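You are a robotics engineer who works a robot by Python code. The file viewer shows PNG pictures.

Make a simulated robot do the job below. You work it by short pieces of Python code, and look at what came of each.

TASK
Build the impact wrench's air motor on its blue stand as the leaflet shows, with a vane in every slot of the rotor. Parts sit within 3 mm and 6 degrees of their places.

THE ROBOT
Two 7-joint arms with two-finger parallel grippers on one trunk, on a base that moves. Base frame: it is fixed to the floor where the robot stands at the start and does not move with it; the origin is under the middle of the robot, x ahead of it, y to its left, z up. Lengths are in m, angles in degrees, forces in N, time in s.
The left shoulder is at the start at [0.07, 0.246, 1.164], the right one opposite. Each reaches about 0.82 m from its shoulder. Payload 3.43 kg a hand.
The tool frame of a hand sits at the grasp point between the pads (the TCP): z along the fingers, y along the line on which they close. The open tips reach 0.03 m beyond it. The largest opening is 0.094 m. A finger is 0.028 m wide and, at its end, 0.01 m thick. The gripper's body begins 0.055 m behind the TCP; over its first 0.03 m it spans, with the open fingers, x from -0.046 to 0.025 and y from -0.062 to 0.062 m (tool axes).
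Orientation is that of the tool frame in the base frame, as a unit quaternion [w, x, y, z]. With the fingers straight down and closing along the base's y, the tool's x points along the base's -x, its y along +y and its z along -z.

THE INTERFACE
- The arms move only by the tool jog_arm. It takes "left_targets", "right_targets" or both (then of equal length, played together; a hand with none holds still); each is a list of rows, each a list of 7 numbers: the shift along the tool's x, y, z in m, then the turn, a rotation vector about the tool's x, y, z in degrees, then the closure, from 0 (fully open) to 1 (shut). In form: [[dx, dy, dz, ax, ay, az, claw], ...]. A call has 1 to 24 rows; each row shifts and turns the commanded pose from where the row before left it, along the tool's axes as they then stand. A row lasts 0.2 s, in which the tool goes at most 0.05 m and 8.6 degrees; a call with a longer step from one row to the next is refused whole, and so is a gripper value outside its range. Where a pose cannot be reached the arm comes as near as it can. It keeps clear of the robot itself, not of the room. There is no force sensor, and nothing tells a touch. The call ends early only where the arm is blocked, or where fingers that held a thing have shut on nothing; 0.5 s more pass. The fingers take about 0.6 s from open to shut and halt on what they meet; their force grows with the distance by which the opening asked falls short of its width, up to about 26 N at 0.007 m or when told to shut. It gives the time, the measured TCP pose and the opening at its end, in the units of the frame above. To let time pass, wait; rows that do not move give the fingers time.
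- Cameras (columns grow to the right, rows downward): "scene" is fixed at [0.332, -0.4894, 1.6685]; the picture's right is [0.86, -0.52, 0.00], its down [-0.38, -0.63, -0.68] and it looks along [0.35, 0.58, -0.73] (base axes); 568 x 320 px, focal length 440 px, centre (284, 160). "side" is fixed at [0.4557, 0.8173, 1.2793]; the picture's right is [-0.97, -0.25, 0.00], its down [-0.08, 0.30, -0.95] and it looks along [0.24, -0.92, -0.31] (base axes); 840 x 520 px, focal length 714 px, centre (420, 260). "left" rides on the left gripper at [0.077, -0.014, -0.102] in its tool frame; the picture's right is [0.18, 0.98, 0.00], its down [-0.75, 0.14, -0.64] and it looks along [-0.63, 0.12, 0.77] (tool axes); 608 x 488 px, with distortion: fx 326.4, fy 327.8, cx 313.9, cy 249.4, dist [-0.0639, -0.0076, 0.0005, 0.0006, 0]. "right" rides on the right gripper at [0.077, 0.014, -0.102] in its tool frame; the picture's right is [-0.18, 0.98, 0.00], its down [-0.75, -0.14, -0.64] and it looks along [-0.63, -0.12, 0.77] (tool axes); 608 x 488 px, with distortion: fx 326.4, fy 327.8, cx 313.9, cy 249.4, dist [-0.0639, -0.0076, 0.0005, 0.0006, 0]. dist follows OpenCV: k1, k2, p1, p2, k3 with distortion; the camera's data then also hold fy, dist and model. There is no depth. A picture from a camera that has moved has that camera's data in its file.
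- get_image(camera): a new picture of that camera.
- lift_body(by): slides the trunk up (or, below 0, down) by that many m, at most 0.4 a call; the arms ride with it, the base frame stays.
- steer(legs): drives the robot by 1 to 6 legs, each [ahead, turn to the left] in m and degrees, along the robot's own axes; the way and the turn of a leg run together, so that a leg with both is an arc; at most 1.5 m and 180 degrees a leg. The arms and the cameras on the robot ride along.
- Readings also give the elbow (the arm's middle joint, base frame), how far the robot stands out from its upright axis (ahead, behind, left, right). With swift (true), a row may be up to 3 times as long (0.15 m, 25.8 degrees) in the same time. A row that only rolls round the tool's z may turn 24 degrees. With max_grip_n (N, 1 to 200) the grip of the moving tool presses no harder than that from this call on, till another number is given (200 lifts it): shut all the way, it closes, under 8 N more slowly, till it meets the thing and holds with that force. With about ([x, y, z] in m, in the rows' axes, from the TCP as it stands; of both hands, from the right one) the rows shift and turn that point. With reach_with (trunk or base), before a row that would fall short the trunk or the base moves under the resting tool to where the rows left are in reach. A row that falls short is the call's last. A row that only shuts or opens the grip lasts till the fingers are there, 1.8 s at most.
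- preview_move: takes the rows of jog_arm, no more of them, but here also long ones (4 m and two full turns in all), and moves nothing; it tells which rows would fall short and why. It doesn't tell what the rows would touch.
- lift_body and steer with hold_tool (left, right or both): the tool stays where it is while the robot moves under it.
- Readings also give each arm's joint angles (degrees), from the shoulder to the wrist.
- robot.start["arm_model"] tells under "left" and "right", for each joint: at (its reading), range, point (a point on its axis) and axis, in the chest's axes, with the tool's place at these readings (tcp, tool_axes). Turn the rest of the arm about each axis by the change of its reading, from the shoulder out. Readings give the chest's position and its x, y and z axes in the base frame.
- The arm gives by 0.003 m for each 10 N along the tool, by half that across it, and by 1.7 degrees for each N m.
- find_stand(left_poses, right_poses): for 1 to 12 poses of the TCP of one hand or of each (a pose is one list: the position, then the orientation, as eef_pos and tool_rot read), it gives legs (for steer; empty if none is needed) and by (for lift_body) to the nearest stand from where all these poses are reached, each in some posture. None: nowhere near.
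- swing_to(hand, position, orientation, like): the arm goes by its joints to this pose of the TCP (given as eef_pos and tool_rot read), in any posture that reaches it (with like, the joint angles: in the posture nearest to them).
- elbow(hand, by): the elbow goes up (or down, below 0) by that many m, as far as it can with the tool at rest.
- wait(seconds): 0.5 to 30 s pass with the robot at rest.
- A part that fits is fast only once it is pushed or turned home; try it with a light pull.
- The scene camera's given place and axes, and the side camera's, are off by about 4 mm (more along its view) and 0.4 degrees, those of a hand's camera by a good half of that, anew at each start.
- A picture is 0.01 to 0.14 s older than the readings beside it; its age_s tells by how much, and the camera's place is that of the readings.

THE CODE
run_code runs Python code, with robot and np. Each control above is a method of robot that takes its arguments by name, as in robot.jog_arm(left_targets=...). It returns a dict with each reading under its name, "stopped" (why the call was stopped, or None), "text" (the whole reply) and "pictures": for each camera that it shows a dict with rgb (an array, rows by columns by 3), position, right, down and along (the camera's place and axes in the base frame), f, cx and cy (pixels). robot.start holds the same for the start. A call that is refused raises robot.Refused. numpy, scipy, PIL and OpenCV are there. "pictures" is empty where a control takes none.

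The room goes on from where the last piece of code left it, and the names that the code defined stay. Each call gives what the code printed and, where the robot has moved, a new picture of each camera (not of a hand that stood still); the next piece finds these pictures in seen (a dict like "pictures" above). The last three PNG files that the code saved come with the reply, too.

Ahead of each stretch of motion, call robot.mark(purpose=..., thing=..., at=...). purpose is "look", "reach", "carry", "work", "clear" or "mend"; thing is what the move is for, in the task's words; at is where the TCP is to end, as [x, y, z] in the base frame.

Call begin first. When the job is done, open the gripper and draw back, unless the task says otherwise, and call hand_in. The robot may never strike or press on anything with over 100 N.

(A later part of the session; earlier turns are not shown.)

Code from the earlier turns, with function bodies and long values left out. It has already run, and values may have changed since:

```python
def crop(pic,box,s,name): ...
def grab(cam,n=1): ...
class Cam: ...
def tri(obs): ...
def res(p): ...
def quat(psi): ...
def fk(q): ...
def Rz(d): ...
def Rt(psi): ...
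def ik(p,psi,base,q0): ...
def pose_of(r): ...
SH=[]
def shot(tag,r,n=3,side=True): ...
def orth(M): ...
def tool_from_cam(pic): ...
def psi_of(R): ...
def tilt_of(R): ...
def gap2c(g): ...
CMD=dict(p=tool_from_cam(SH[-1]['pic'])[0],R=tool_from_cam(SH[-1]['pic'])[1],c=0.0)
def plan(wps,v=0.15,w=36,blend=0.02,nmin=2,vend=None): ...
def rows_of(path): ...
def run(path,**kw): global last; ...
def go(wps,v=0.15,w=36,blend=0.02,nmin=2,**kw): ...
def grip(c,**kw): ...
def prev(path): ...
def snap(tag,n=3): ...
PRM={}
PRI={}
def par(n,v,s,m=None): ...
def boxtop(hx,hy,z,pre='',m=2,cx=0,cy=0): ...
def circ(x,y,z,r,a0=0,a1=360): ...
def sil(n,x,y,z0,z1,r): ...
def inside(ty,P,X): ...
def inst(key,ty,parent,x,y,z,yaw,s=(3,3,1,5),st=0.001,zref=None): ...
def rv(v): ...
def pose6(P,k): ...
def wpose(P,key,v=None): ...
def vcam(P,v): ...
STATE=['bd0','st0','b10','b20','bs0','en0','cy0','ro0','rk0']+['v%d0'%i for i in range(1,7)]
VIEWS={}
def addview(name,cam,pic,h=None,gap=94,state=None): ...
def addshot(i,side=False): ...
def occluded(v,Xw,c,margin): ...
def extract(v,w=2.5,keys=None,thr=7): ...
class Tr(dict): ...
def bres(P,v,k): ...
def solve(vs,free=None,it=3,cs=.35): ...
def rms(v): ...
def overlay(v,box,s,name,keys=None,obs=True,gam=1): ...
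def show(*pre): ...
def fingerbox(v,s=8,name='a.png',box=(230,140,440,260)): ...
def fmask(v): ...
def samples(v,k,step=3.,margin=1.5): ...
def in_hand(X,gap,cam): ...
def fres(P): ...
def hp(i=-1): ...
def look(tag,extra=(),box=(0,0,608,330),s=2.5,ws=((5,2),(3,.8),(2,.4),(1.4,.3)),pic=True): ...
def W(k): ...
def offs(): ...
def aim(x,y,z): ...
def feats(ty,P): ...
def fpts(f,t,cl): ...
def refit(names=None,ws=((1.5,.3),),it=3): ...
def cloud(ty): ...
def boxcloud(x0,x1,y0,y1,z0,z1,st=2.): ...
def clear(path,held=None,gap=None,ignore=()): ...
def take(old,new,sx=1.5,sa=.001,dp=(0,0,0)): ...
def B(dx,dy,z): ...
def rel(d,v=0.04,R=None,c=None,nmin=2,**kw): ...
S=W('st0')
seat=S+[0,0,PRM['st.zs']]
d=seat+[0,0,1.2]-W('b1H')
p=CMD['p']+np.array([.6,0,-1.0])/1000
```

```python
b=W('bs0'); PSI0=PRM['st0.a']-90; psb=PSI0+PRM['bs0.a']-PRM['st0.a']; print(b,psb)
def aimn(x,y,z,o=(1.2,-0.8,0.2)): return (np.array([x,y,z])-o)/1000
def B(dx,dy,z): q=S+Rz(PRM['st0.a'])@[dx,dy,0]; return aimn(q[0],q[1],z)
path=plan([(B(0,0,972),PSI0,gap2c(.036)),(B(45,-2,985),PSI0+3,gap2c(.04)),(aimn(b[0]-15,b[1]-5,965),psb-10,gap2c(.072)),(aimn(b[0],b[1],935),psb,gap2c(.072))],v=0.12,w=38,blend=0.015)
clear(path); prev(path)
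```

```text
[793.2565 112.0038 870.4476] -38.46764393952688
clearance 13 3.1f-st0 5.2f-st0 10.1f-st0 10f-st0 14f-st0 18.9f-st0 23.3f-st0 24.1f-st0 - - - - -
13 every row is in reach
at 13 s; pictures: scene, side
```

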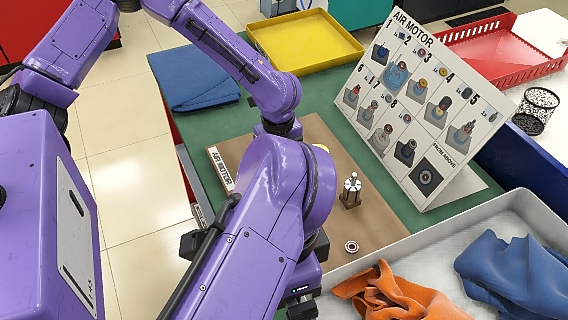

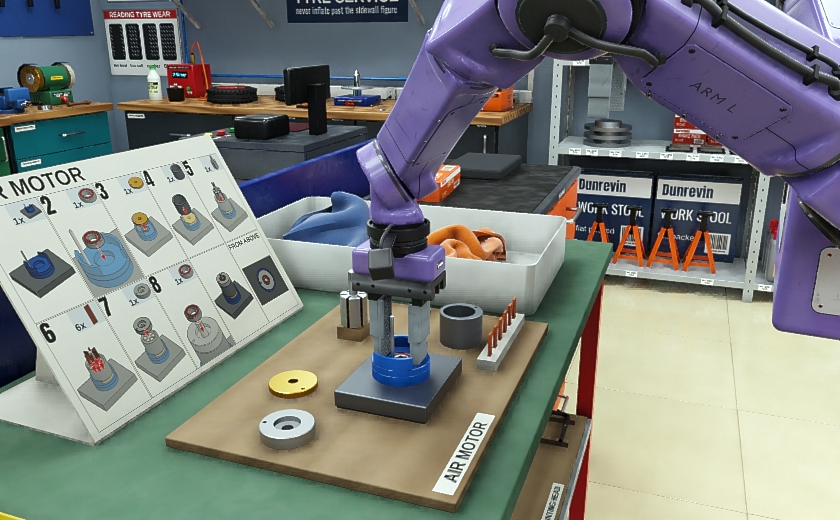

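```python
robot.mark(purpose='clear',thing='first bearing',at=list(B(0,0,975)))
r=go([(B(0,0,975),PSI0,gap2c(.037))],v=0.12)
robot.mark(purpose='reach',thing='brass end plate',at=[b[0]/1e3,b[1]/1e3,0.903])
path=plan([(B(45,-2,982),PSI0+8,gap2c(.045)),(aimn(b[0]-15,b[1]-5,962),psb-10,gap2c(.072)),(aimn(b[0],b[1],930),psb,gap2c(.072))],v=0.13,w=38,blend=0.015)
clear(path)
r=run(path)
v=look('bs_above')
refit(names=['L0','L1','L2','L3','L5','L8','L9','S0','C0'])
show('left','bs','bs0','pin','st0','h9'); print(W('bs0'),hp())
```

```text
t 14.3 cmd [0.6656 0.0894 0.9748] -96.14 | read-cmd mm [-0.3 -1.4 -0.9] psi -96.16 tilt [ 0.07 -0.25] gap 0.0364 q [134.8, 32.1, 32.3, 103.1, -36.1, -68.2, -24.1]
clearance 11 15.8f-st0 10.8f-st0 11.9f-st0 17.4f-st0 21.4f-st0 22.5f-st0 24.5f-st0 - - - 23.9f-bs0
t 16.9 cmd [0.7921 0.1128 0.9298] -38.47 | read-cmd mm [-0.7 -2.2 -1. ] psi -38.54 tilt [-0.14  0.29] gap 0.0723 q [117.2, 18.6, 25.4, 66.4, -17.2, -70.3, 9.4]
9 bs_above cam-tool - cmd mm [-0.25 -1.   -0.44] psi -38.39 tilt [-0.13  0.29]
  actual [791.64 111.91 929.49 -38.56   0.21   0.11] act-cmd [-0.42 -0.89 -0.31] -0.09 sd [0.04 0.04 0.05]
   {'bd0': (30, 0.26), 'st0': (92, 0.14), 'bs0': (82, 0.12), 'en0': (61, 0.37), 'ro0': (30, 0.38)}
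left {'tx': ((-0.34), 0.27), 'ty': ((-1.93), 0.19), 'tz': ((-0.63), 0.52), 'wx': ((0.02), 0.04), 'wy': ((-0.2), 0.06), 'wz': ((-0.05), 0.07), 'bias': ((0.29), 0.02)}
bs {'R': ((28.14), 0.05), 'h': ((8.3), 0.18), 'r': ((6.33), 0.04), 'rh': ((2.34), 0.03)}
bs0 {'x': ((792.93), 0.33), 'y': ((111.8), 0.34), 'a': ((51.53), 0.15)}
pin {'d': ((23.96), 0.05)}
st0 {'x': ((666.55), 0.27), 'y': ((88.42), 0.25), 'a': ((-6.19), 0.09)}
h9 {'x': ((791.45), 0.26), 'y': ((111.67), 0.28), 'z': ((929.5), 0.22), 'a': ((-38.53), 0.04), 'rx': ((0.22), 0.04), 'ry': ((0.12), 0.06)}
[792.9287 111.8046 870.8307] [791.455  111.6703 929.498  -38.5255   0.2172   0.1212]
at 17 s; pictures: scene, left, side, a.png
```

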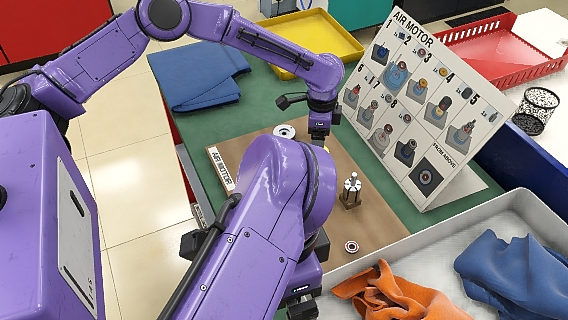

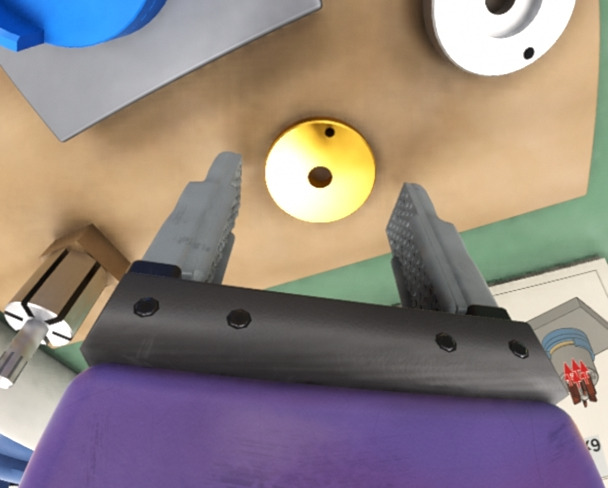

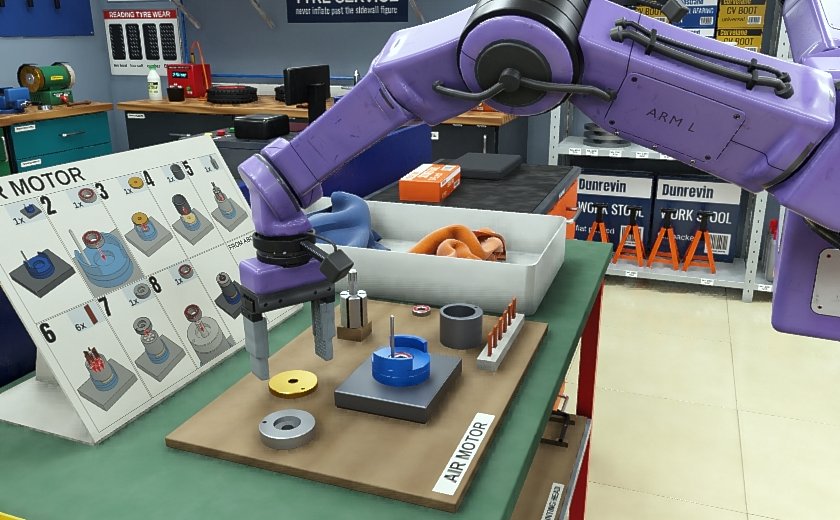

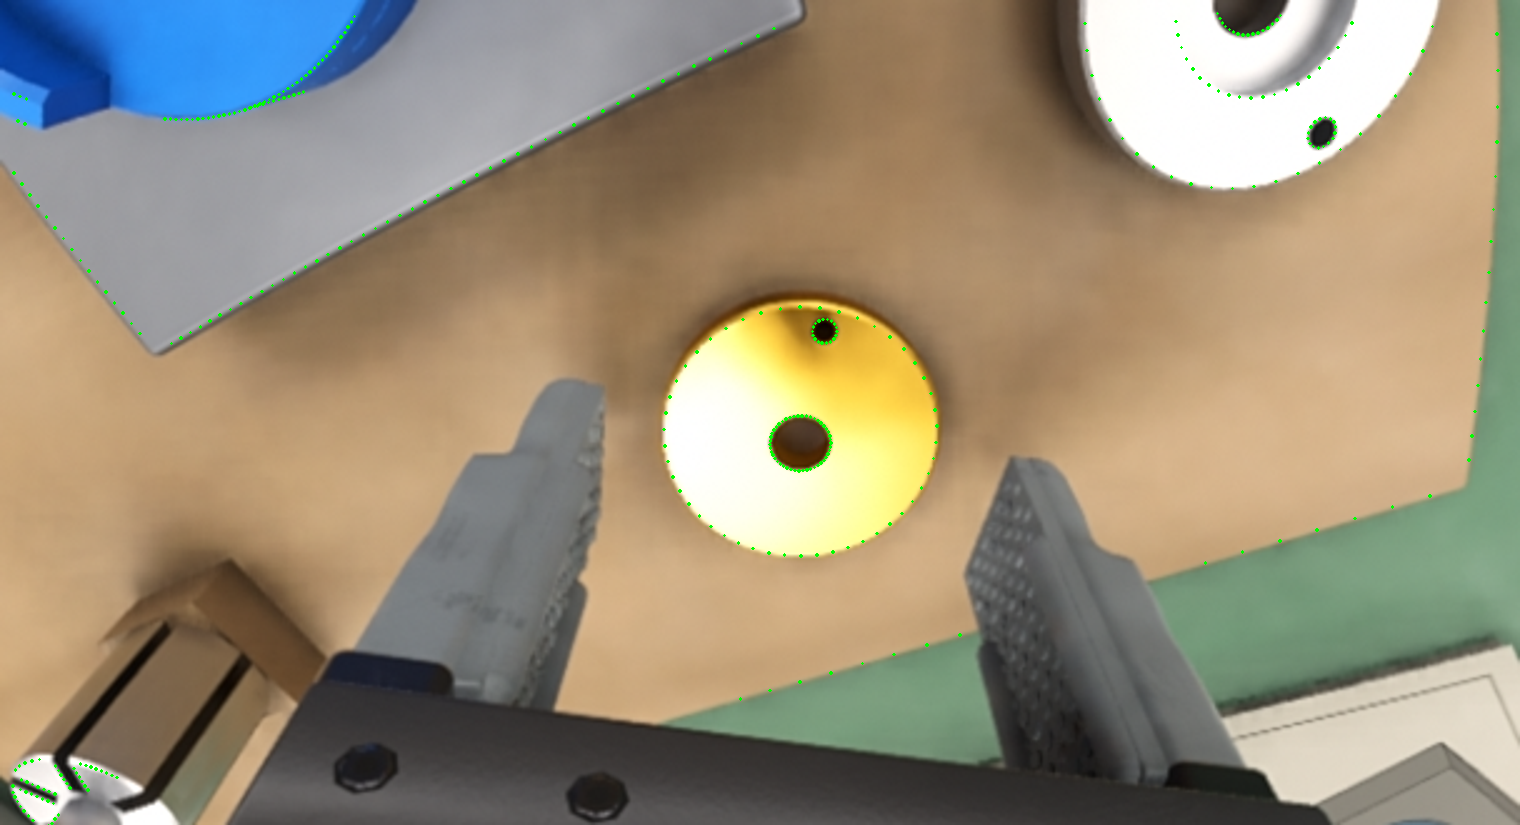

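```python
b=W('bs0'); p=aim(b[0],b[1],PRM['bd0.z']+32.8)
path=plan([(p,psb,gap2c(.066))],v=0.07)
r=run(path+[(p,Rt(psb),1.0)],max_grip_n=200)
take('bs0','bsH',sa=2)
v=look('bs_grip',extra=['bsH'])
print(W('bsH')-W('bs0'))
S=W('st0'); PIN=S+Rz(PRM['st0.a'])@[0,24,PRM['st.zp']]; print(PIN)
for vn in ['L5','L8']: 
    c=vcam(PRM,VIEWS[vn]); print(c.proj(np.array([PIN,PIN-[0,0,1],PIN-[0,0,2]])))
overlay(VIEWS['L8'],(316,214,356,254),24,'b.png',keys=[])
```

```text
t 18.9 cmd [0.7935 0.1129 0.9039] -38.47 | read-cmd mm [ 1.1 -1.1  0.1] psi -38.54 tilt [-0.07  0.15] gap 0.0575 q [113.8, 18.1, 25.2, 64.4, -17.8, -68.1, 7.9]
in hand [  0.1317  -0.054  -32.7997] 90.05478218613042
10 bs_grip cam-tool - cmd mm [1.07 0.02 0.72] psi -38.54 tilt [-0.08  0.08]
  actual [793.95 112.86 904.98 -38.52   0.15   0.14] act-cmd [ 0.42 -0.08  1.05] -0.05 sd [0.02 0.05 0.06]
   {'bd0': (10, 0.22), 'st0': (75, 0.1), 'bsH': (77, 0.15), 'en0': (60, 0.11), 'ro0': (13, 0.15)}
bsH {'x': ((-0.58), 0.15), 'y': ((0.15), 0.06), 'z': ((-33.13), 0.22), 'a': ((90.26), 0.22), 'rx': ((-0.12), 0.25), 'ry': ((0.33), 0.22)}
[0.571  1.6123 1.0205]
[669.1376 112.2832 972.8495]
[[333.9263 208.3855]
 [333.7794 206.6478]
 [333.6347 204.9359]]
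[[337.1004 232.7096]
 [336.9153 230.5829]
 [336.7332 228.4911]]
at 19 s; pictures: scene, left, side, a.png, b.png
```

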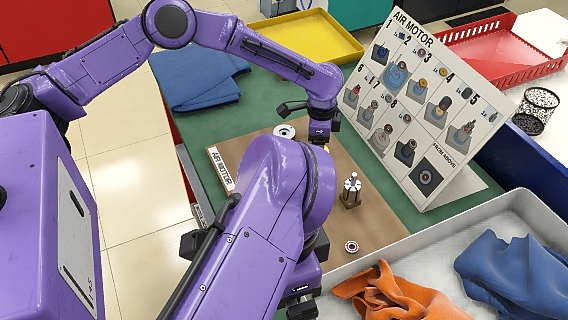

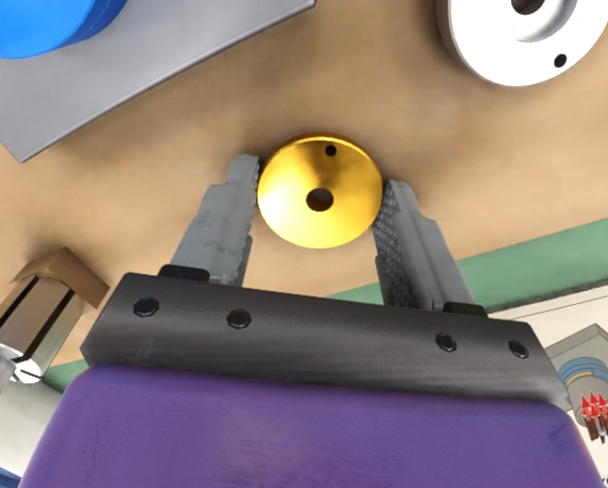

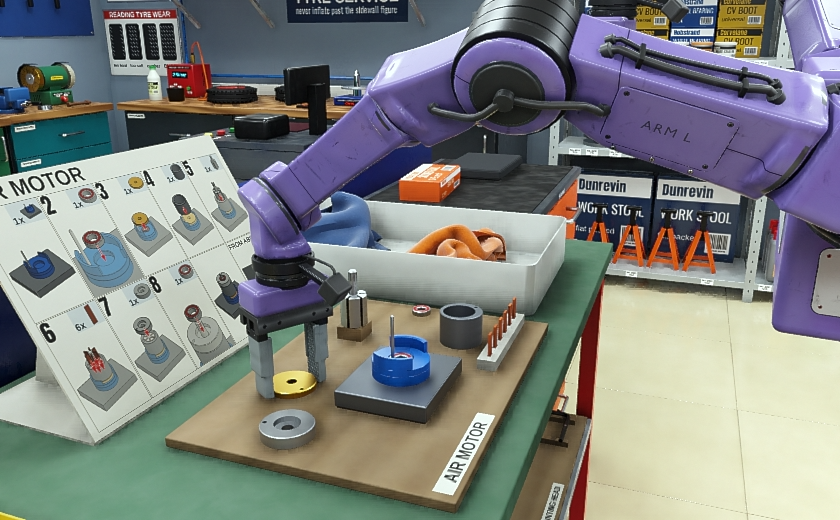

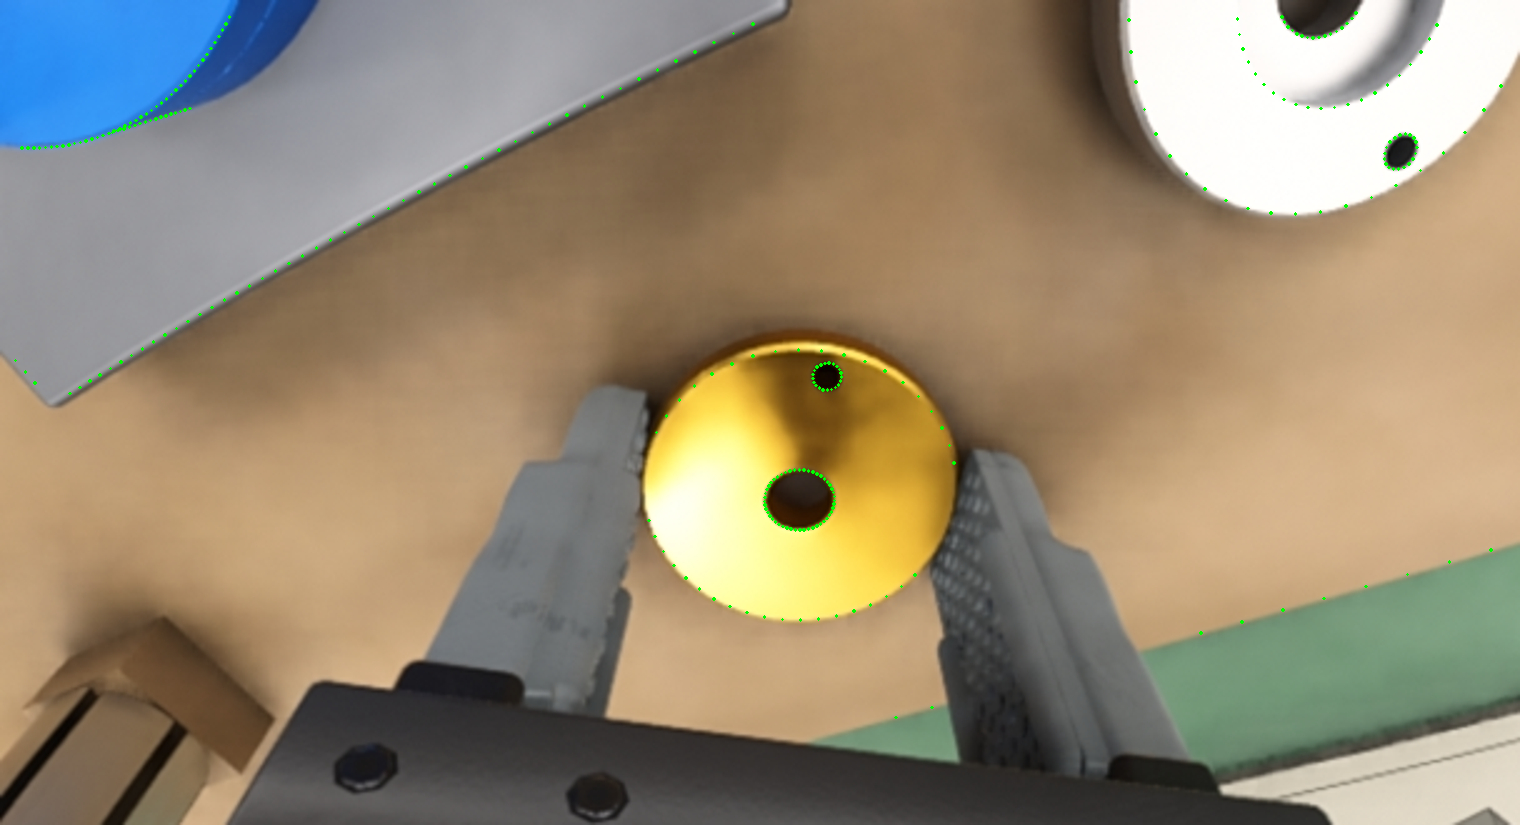

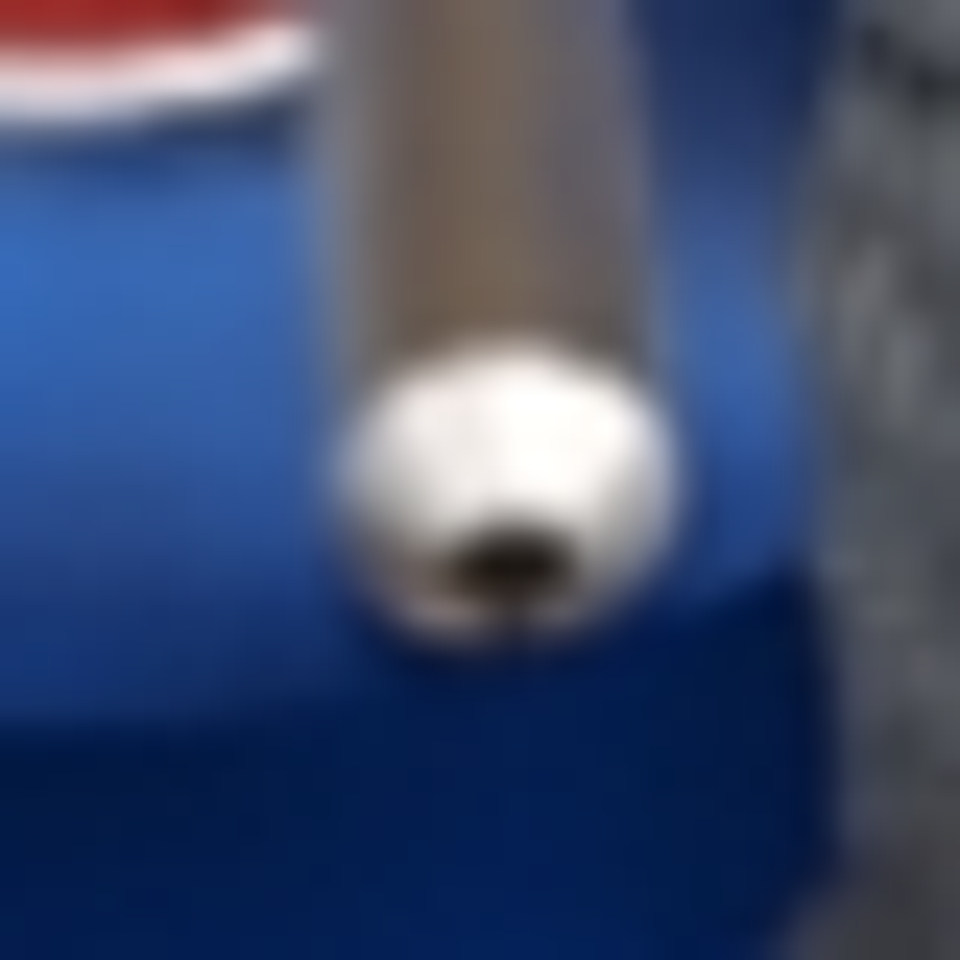

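```python
par('st.zp',104.3,.01)
def retake(old,new):
    i=len(SH)-1; v=VIEWS['L%d'%i]; Rh,th=pose6(PRM,'h%d'%i); R,t=wpose(PRM,old); tl=Rh.T@(t-th); zl=Rh.T@R[:,2]
    PRI[new+'.z']=(tl[2],.2); PRI[new+'.rx']=(-np.degrees(zl[1]),.2); PRI[new+'.ry']=(np.degrees(zl[0]),.3); PRI[new+'.x']=(tl[0],PRI[new+'.x'][1])
    for k in range(2): extract(v,1.4,[new]); solve([v],free=lambda n:n.startswith(new+'.'),cs=.3)
    print('expected',tl); show(new)
retake('bs0','bsH')
def WP(k,l=(0,0,0)):
    R,t=wpose(PRM,k,VIEWS['L%d'%(len(SH)-1)]); return R@np.array(l,float)+t
def yawW(k):
    R,t=wpose(PRM,k,VIEWS['L%d'%(len(SH)-1)]); return np.degrees(np.arctan2(R[1,0],R[0,0]))
def tiltW(k):
    R,t=wpose(PRM,k,VIEWS['L%d'%(len(SH)-1)]); return np.round(np.degrees(R[:2,2]),2)
def tcp_for(k,target,psi,l=(0,0,0)):
    R,t=pose6(PRM,k); return np.array(target)-Rz(psi)@(R@np.array(l,float)+t)
PIN=WP('st0',(0,24,PRM['st.zp'])); HOLE=(0,24,0)
ps=PRM['st0.a']-PRM['bsH.a']; T=tcp_for('bsH',PIN+[0,0,5],ps,HOLE); print(T,ps)
o=(0.6,-.6,0.2)
path=plan([(aimn(b[0],b[1],945,o),psb-5,None),(aimn(T[0]+65,T[1]+10,T[2]+12,o),ps+18,None),(aimn(T[0],T[1],T[2]+16,o),ps,None),(aimn(*T,o),ps,None)],v=0.12,w=38,blend=0.015)
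clear(path,'bsH',gap=58)
robot.mark(purpose='carry',thing='brass end plate',at=[T[0]/1e3,T[1]/1e3,0.947])
r=run(path)
v=look('bs_over',extra=['bsH'])
print('hole-pin',WP('bsH',HOLE)-PIN,'centre',W('bsH')-W('st0'),tiltW('bsH'))
```

```text
expected [ -0.0193  -1.4721 -34.1498]
bsH {'x': ((0.01), 0.12), 'y': ((0.22), 0.06), 'z': ((-34.05), 0.17), 'a': ((90.06), 0.24), 'rx': ((-0.08), 0.18), 'ry': ((-0.23), 0.2)}
[ 666.3316   88.4524 1014.277 ] -96.24730780857264
clearance 12 - - - - - - - - 23.7h-st0 23.4h-st0 14.8h-st0 9.2h-st0
t 21.8 cmd [0.6657 0.0891 1.0141] -96.25 | read-cmd mm [ 0.9 -1.9 -1.1] psi -96.16 tilt [0. 0.] gap 0.0575 q [138.4, 33.1, 34.3, 102.5, -31.7, -74.9, -23.0]
11 bs_over cam-tool - cmd mm [ 0.88 -1.7   0.37] psi -96.2 tilt [ 0.07 -0.03]
  actual [ 666.62   88.11 1013.52  -96.17   -0.07   -0.04] act-cmd [ 0.89 -0.94 -0.56] 0.08 sd [0.08 0.11 0.11]
   {'bd0': (49, 0.16), 'st0': (214, 0.12), 'b11': (17, 0.16), 'bsH': (76, 0.2), 'cy0': (11, 0.38)}
bsH {'x': ((-0.04), 0.12), 'y': ((0.17), 0.07), 'z': ((-34.05), 0.17), 'a': ((90.4), 0.31), 'rx': ((-0.07), 0.19), 'ry': ((-0.2), 0.24)}
hole-pin [ 0.101  -0.3181  4.224 ] centre [  0.2781  -0.3364 108.6333] [0.05 0.26]
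at 22 s; pictures: scene, left, side, a.png
```

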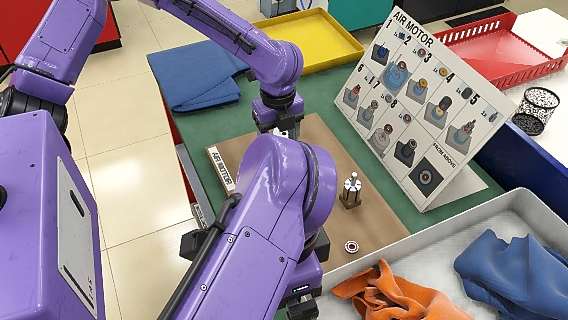

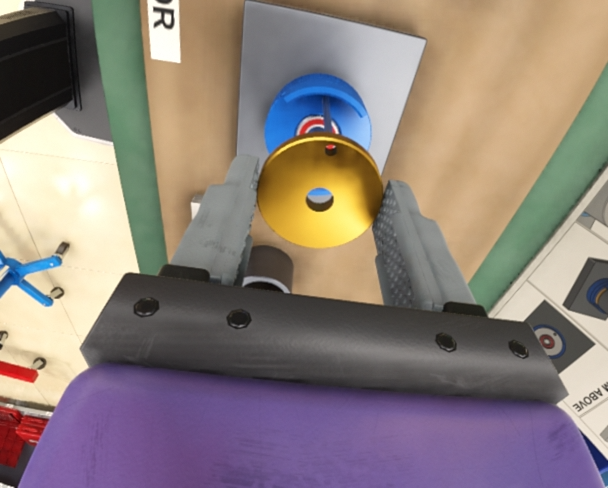

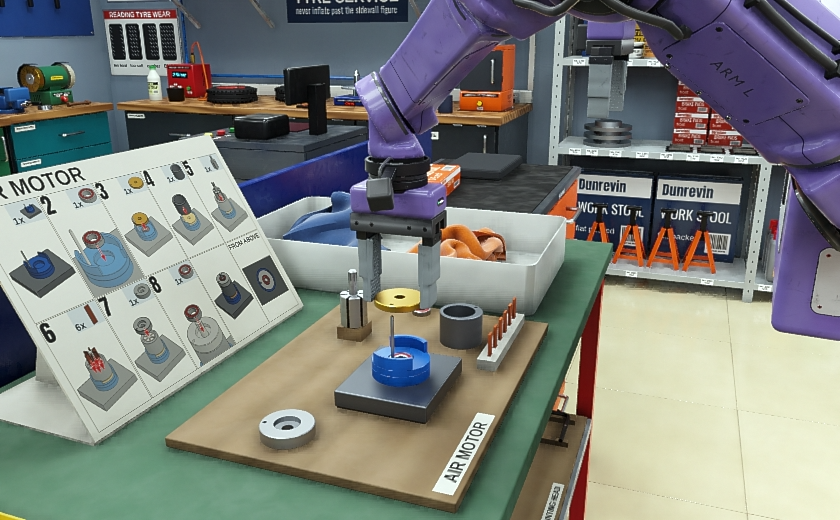

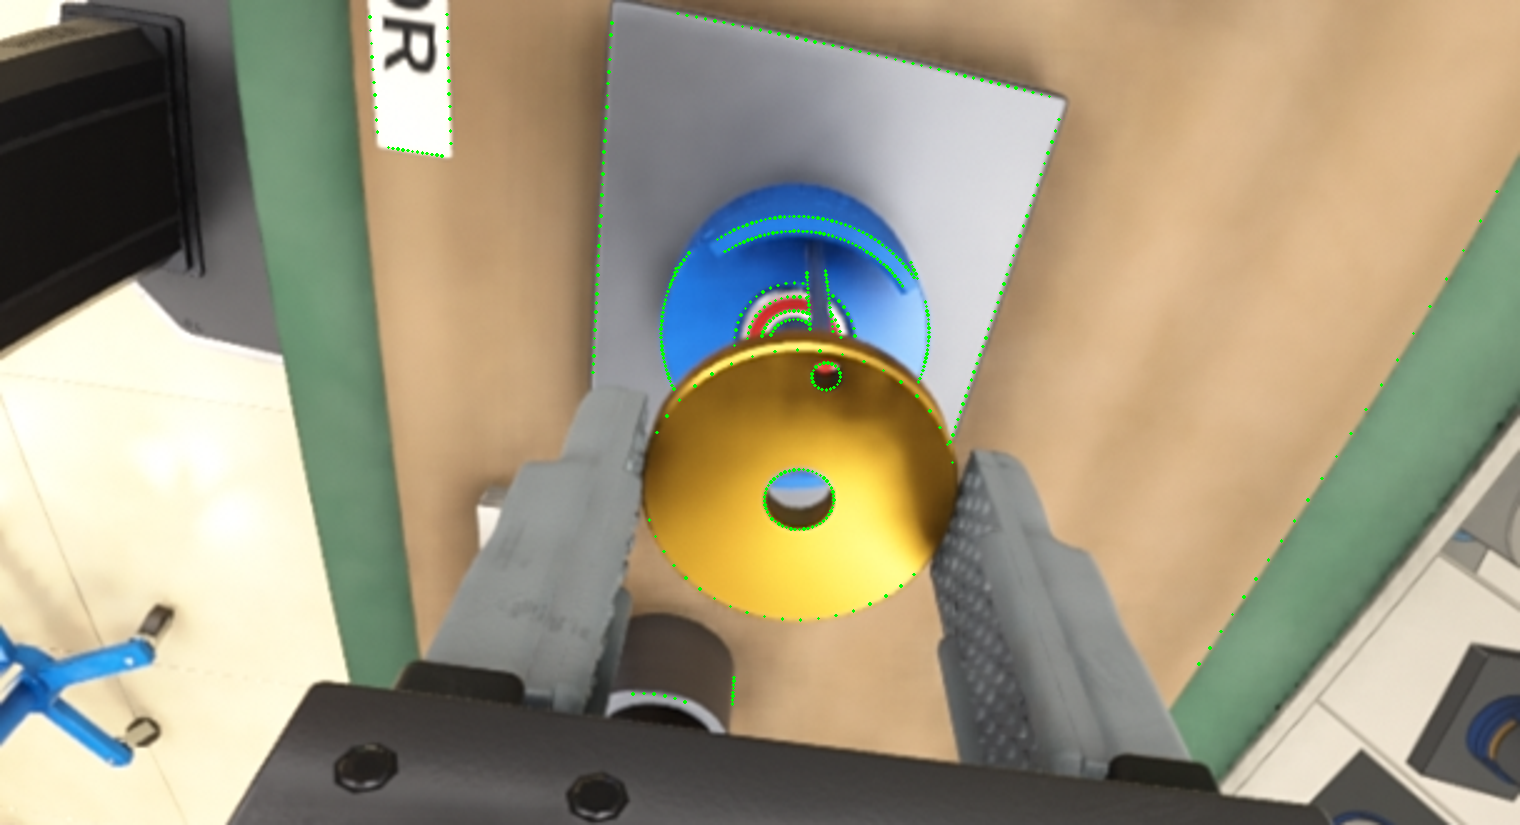

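```python
r=rel([0,0.2,-14],v=0.02)
v=look('bs_on',extra=['bsH'],box=(200,40,460,280),s=5)
print('hole-pin',WP('bsH',HOLE)-PIN,'centre',W('bsH')-W('st0'),tiltW('bsH'))
```

```text
t 23.2 cmd [0.6657 0.0893 1.0001] -96.25 | read-cmd mm [ 1.3 -0.4  0. ] psi -96.16 tilt [0. 0.] gap 0.0575 q [137.1, 32.9, 33.7, 102.7, -33.3, -72.8, -23.4]
12 bs_on cam-tool - cmd mm [ 0.78 -0.53 -0.42] psi -96.16 tilt [-0.03 -0.05]
  actual [666.91  88.64 999.71 -96.14  -0.04  -0.05] act-cmd [ 1.17 -0.62 -0.37] 0.11 sd [0.08 0.11 0.11]
   {'bd0': (47, 0.06), 'st0': (201, 0.12), 'b11': (7, 0.18), 'bsH': (68, 0.26)}
bsH {'x': ((0.23), 0.13), 'y': ((0.2), 0.07), 'z': ((-34.19), 0.18), 'a': ((92.8), 0.37), 'rx': ((-0.11), 0.19), 'ry': ((0.04), 0.27)}
hole-pin [-0.6276  0.0362 -9.6165] centre [ 0.5603 -0.0628 94.683 ] [ 0.05 -0.  ]
at 23 s; pictures: scene, left, side, a.png
```

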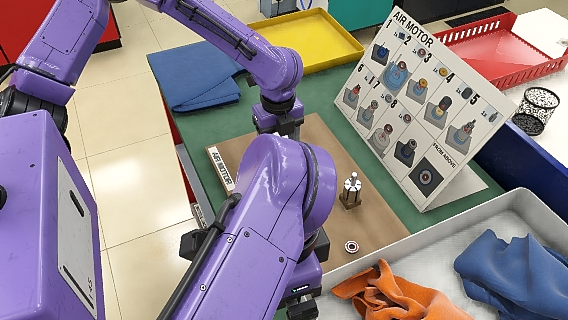

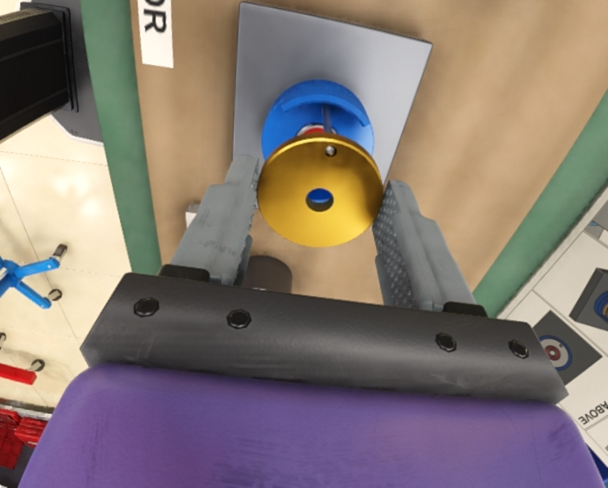

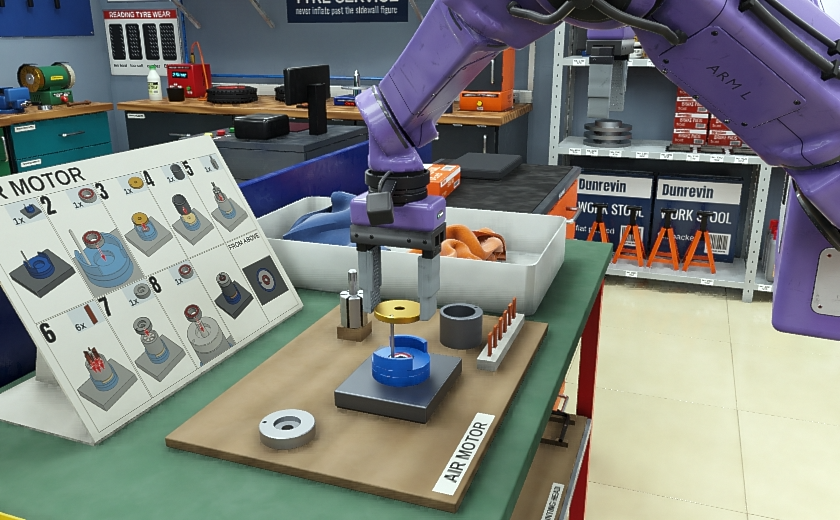

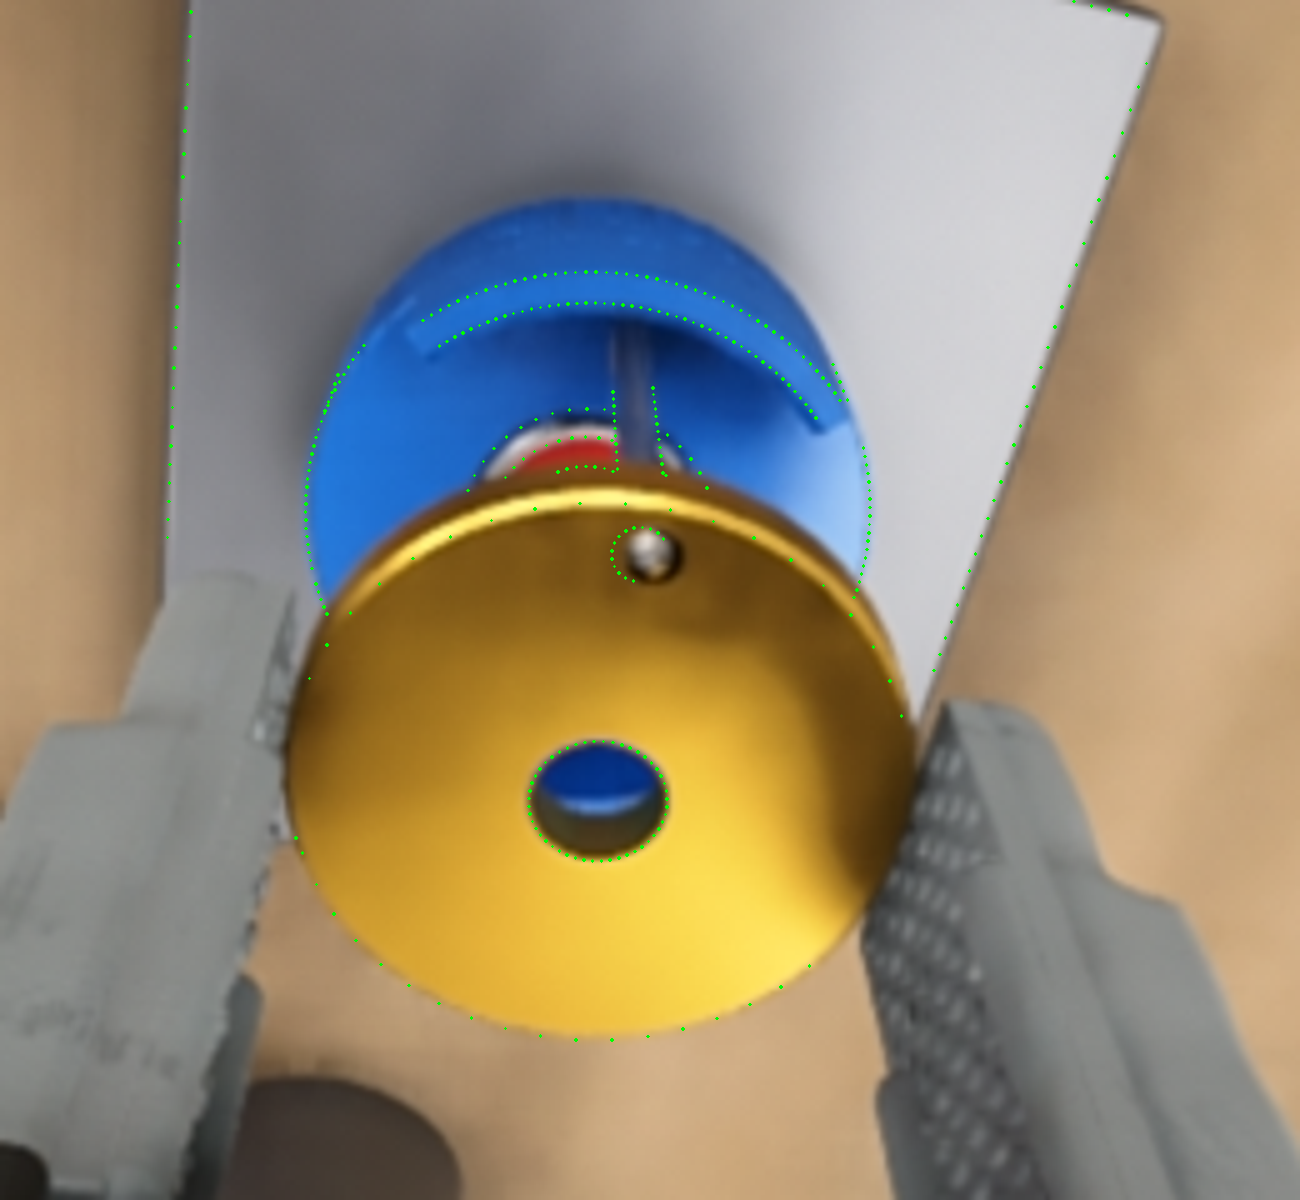

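```python
par('bsH.a',90.2,.01)
SKIP=set([('bsH','hole')])
_addview=addview
def addview(*a,**k):
    v=_addview(*a,**k); v['skip']=set(SKIP); return v
r=rel([-0.4,-0.1,-36],v=0.035)
v=look('bs_walls',extra=['bsH'],box=(200,40,460,280),s=5)
print('hole-pin',WP('bsH',HOLE)-PIN,'centre',W('bsH')-W('st0'),tiltW('bsH'))
```

```text
t 25.1 cmd [0.6653 0.0892 0.9641] -96.25 | read-cmd mm [ 1.6 -0.9 -0.9] psi -96.16 tilt [0. 0.] gap 0.0575 q [133.3, 31.9, 32.4, 103.0, -37.5, -67.2, -24.0]
13 bs_walls cam-tool - cmd mm [ 1.53 -1.71 -0.47] psi -96.09 tilt [0.01 0.07]
  actual [666.61  88.46 963.67 -96.12   0.05  -0.07] act-cmd [ 1.28 -0.7  -0.41] 0.13 sd [0.04 0.06 0.08]
   {'bd0': (46, 0.07), 'st0': (202, 0.09), 'bsH': (57, 0.24)}
bsH {'x': ((0.2), 0.13), 'y': ((0.19), 0.07), 'z': ((-34.21), 0.18), 'rx': ((-0.12), 0.19), 'ry': ((0.08), 0.26)}
hole-pin [  0.1558  -0.142  -45.6102] centre [ 0.2691 -0.154  58.6285] [ 0.03 -0.15]
at 25 s; pictures: scene, left, side, a.png
```

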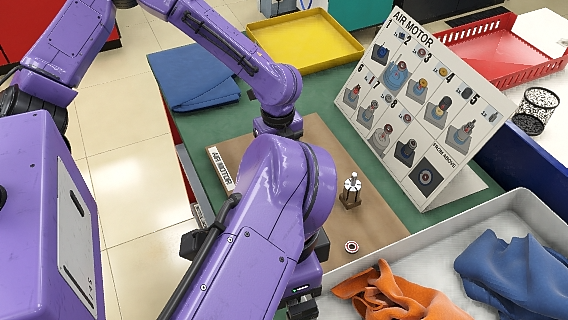

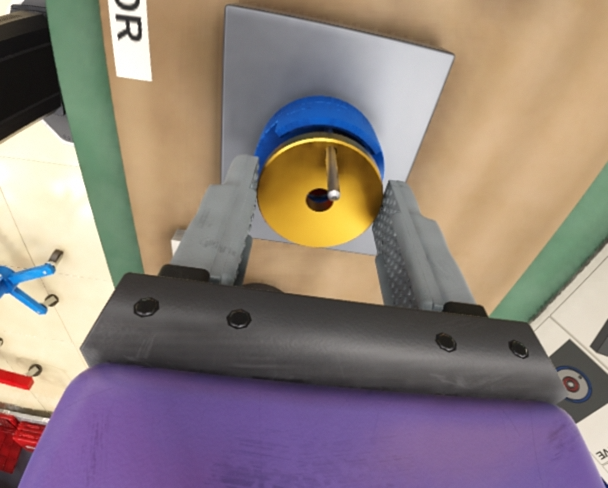

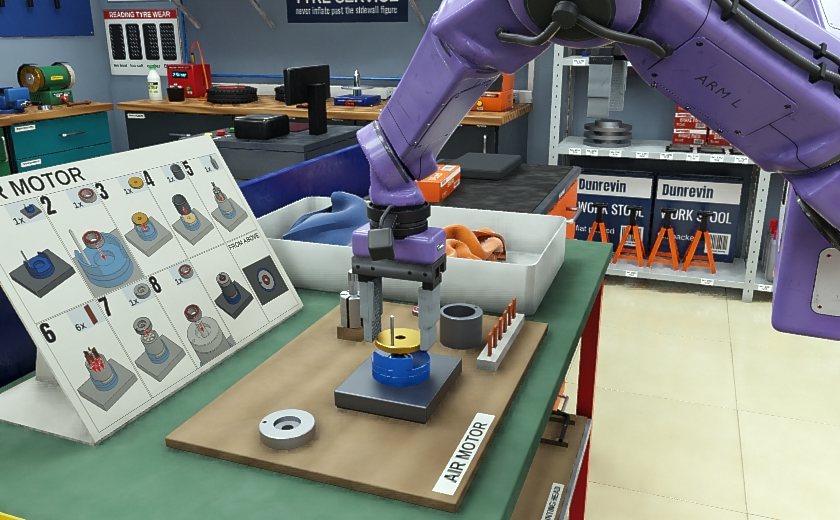

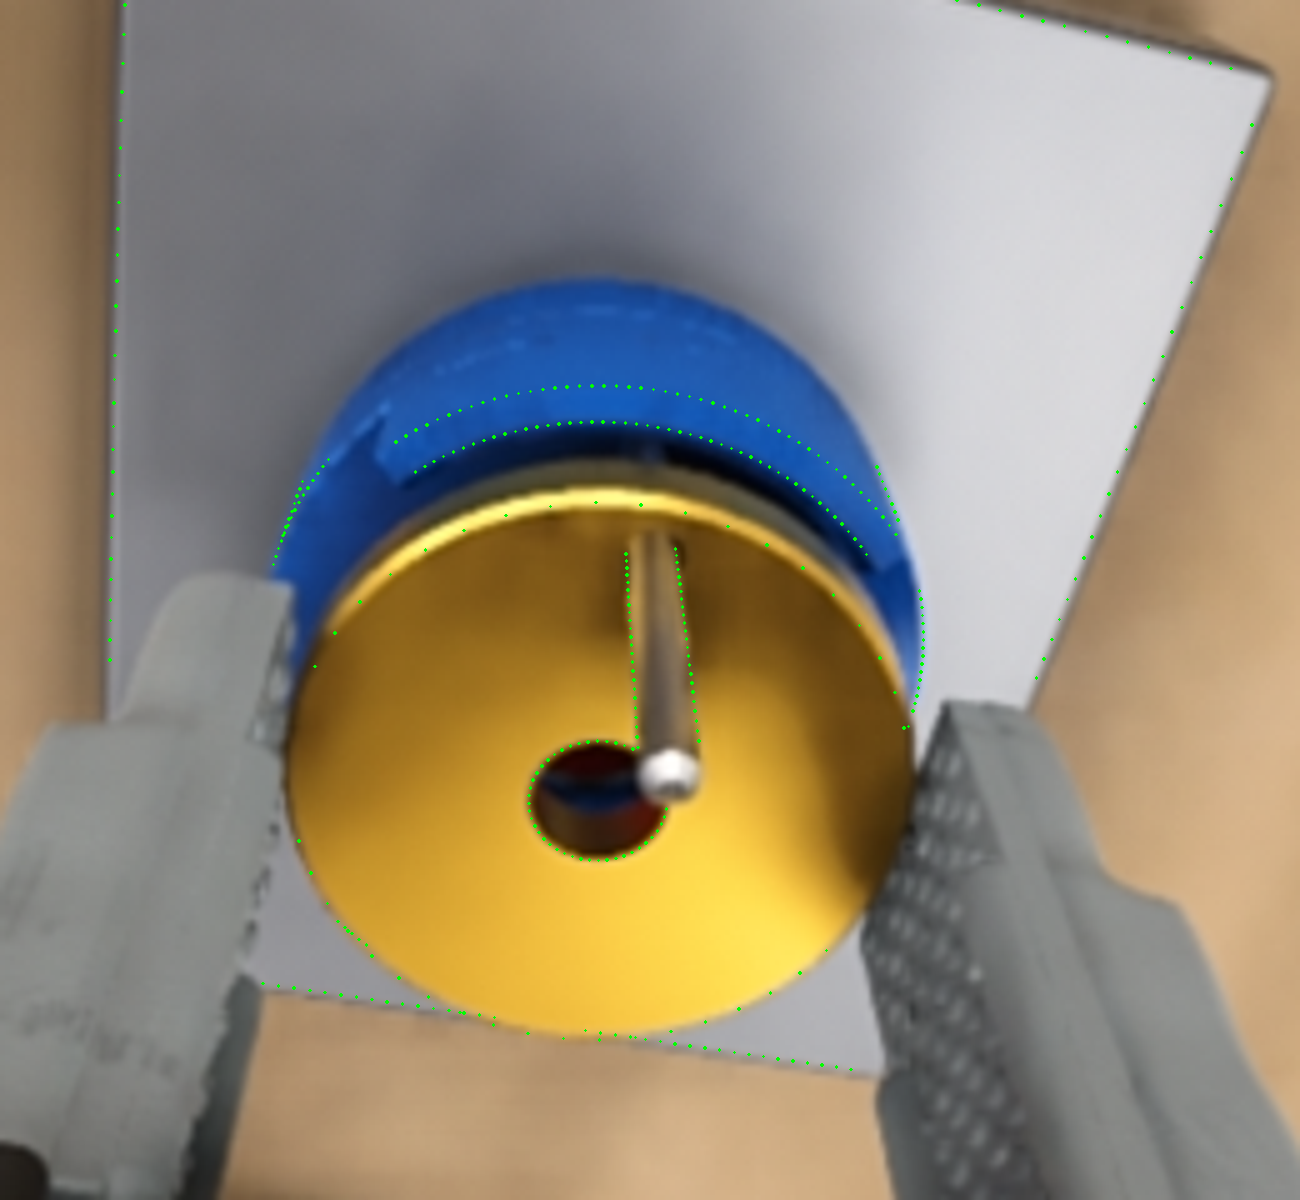

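```python
r=rel([-0.2,0.1,-16.6],v=0.03)
v=look('bs_seat',extra=['bsH'],box=(200,40,460,280),s=5)
print('hole-pin',WP('bsH',HOLE)-PIN,'centre',W('bsH')-W('st0'),tiltW('bsH'),PRM['st.zs'])
```

```text
t 26.5 cmd [0.6651 0.0893 0.9475] -96.25 | read-cmd mm [ 0.4 -0.5 -0.9] psi -96.16 tilt [ 0.08 -0.09] gap 0.0575 q [131.0, 32.3, 32.8, 103.1, -40.2, -65.5, -23.3]
14 bs_seat cam-tool - cmd mm [ 0.96 -0.4   0.35] psi -96.16 tilt [ 0.07 -0.09]
  actual [665.89  88.48 947.5  -96.15  -0.12  -0.11] act-cmd [ 0.76 -0.77  0.02] 0.1 sd [0.03 0.05 0.06]
   {'bd0': (42, 0.07), 'st0': (261, 0.13), 'bsH': (53, 0.36)}
bsH {'x': ((0.14), 0.14), 'y': ((0.2), 0.07), 'z': ((-34.2), 0.18), 'rx': ((-0.11), 0.19), 'ry': ((0.06), 0.27)}
hole-pin [ -0.5162  -0.1573 -61.8508] centre [-0.4152 -0.168  42.4692] [0.   0.05] 42.385803173222165
at 26 s; pictures: scene, left, side, a.png
```

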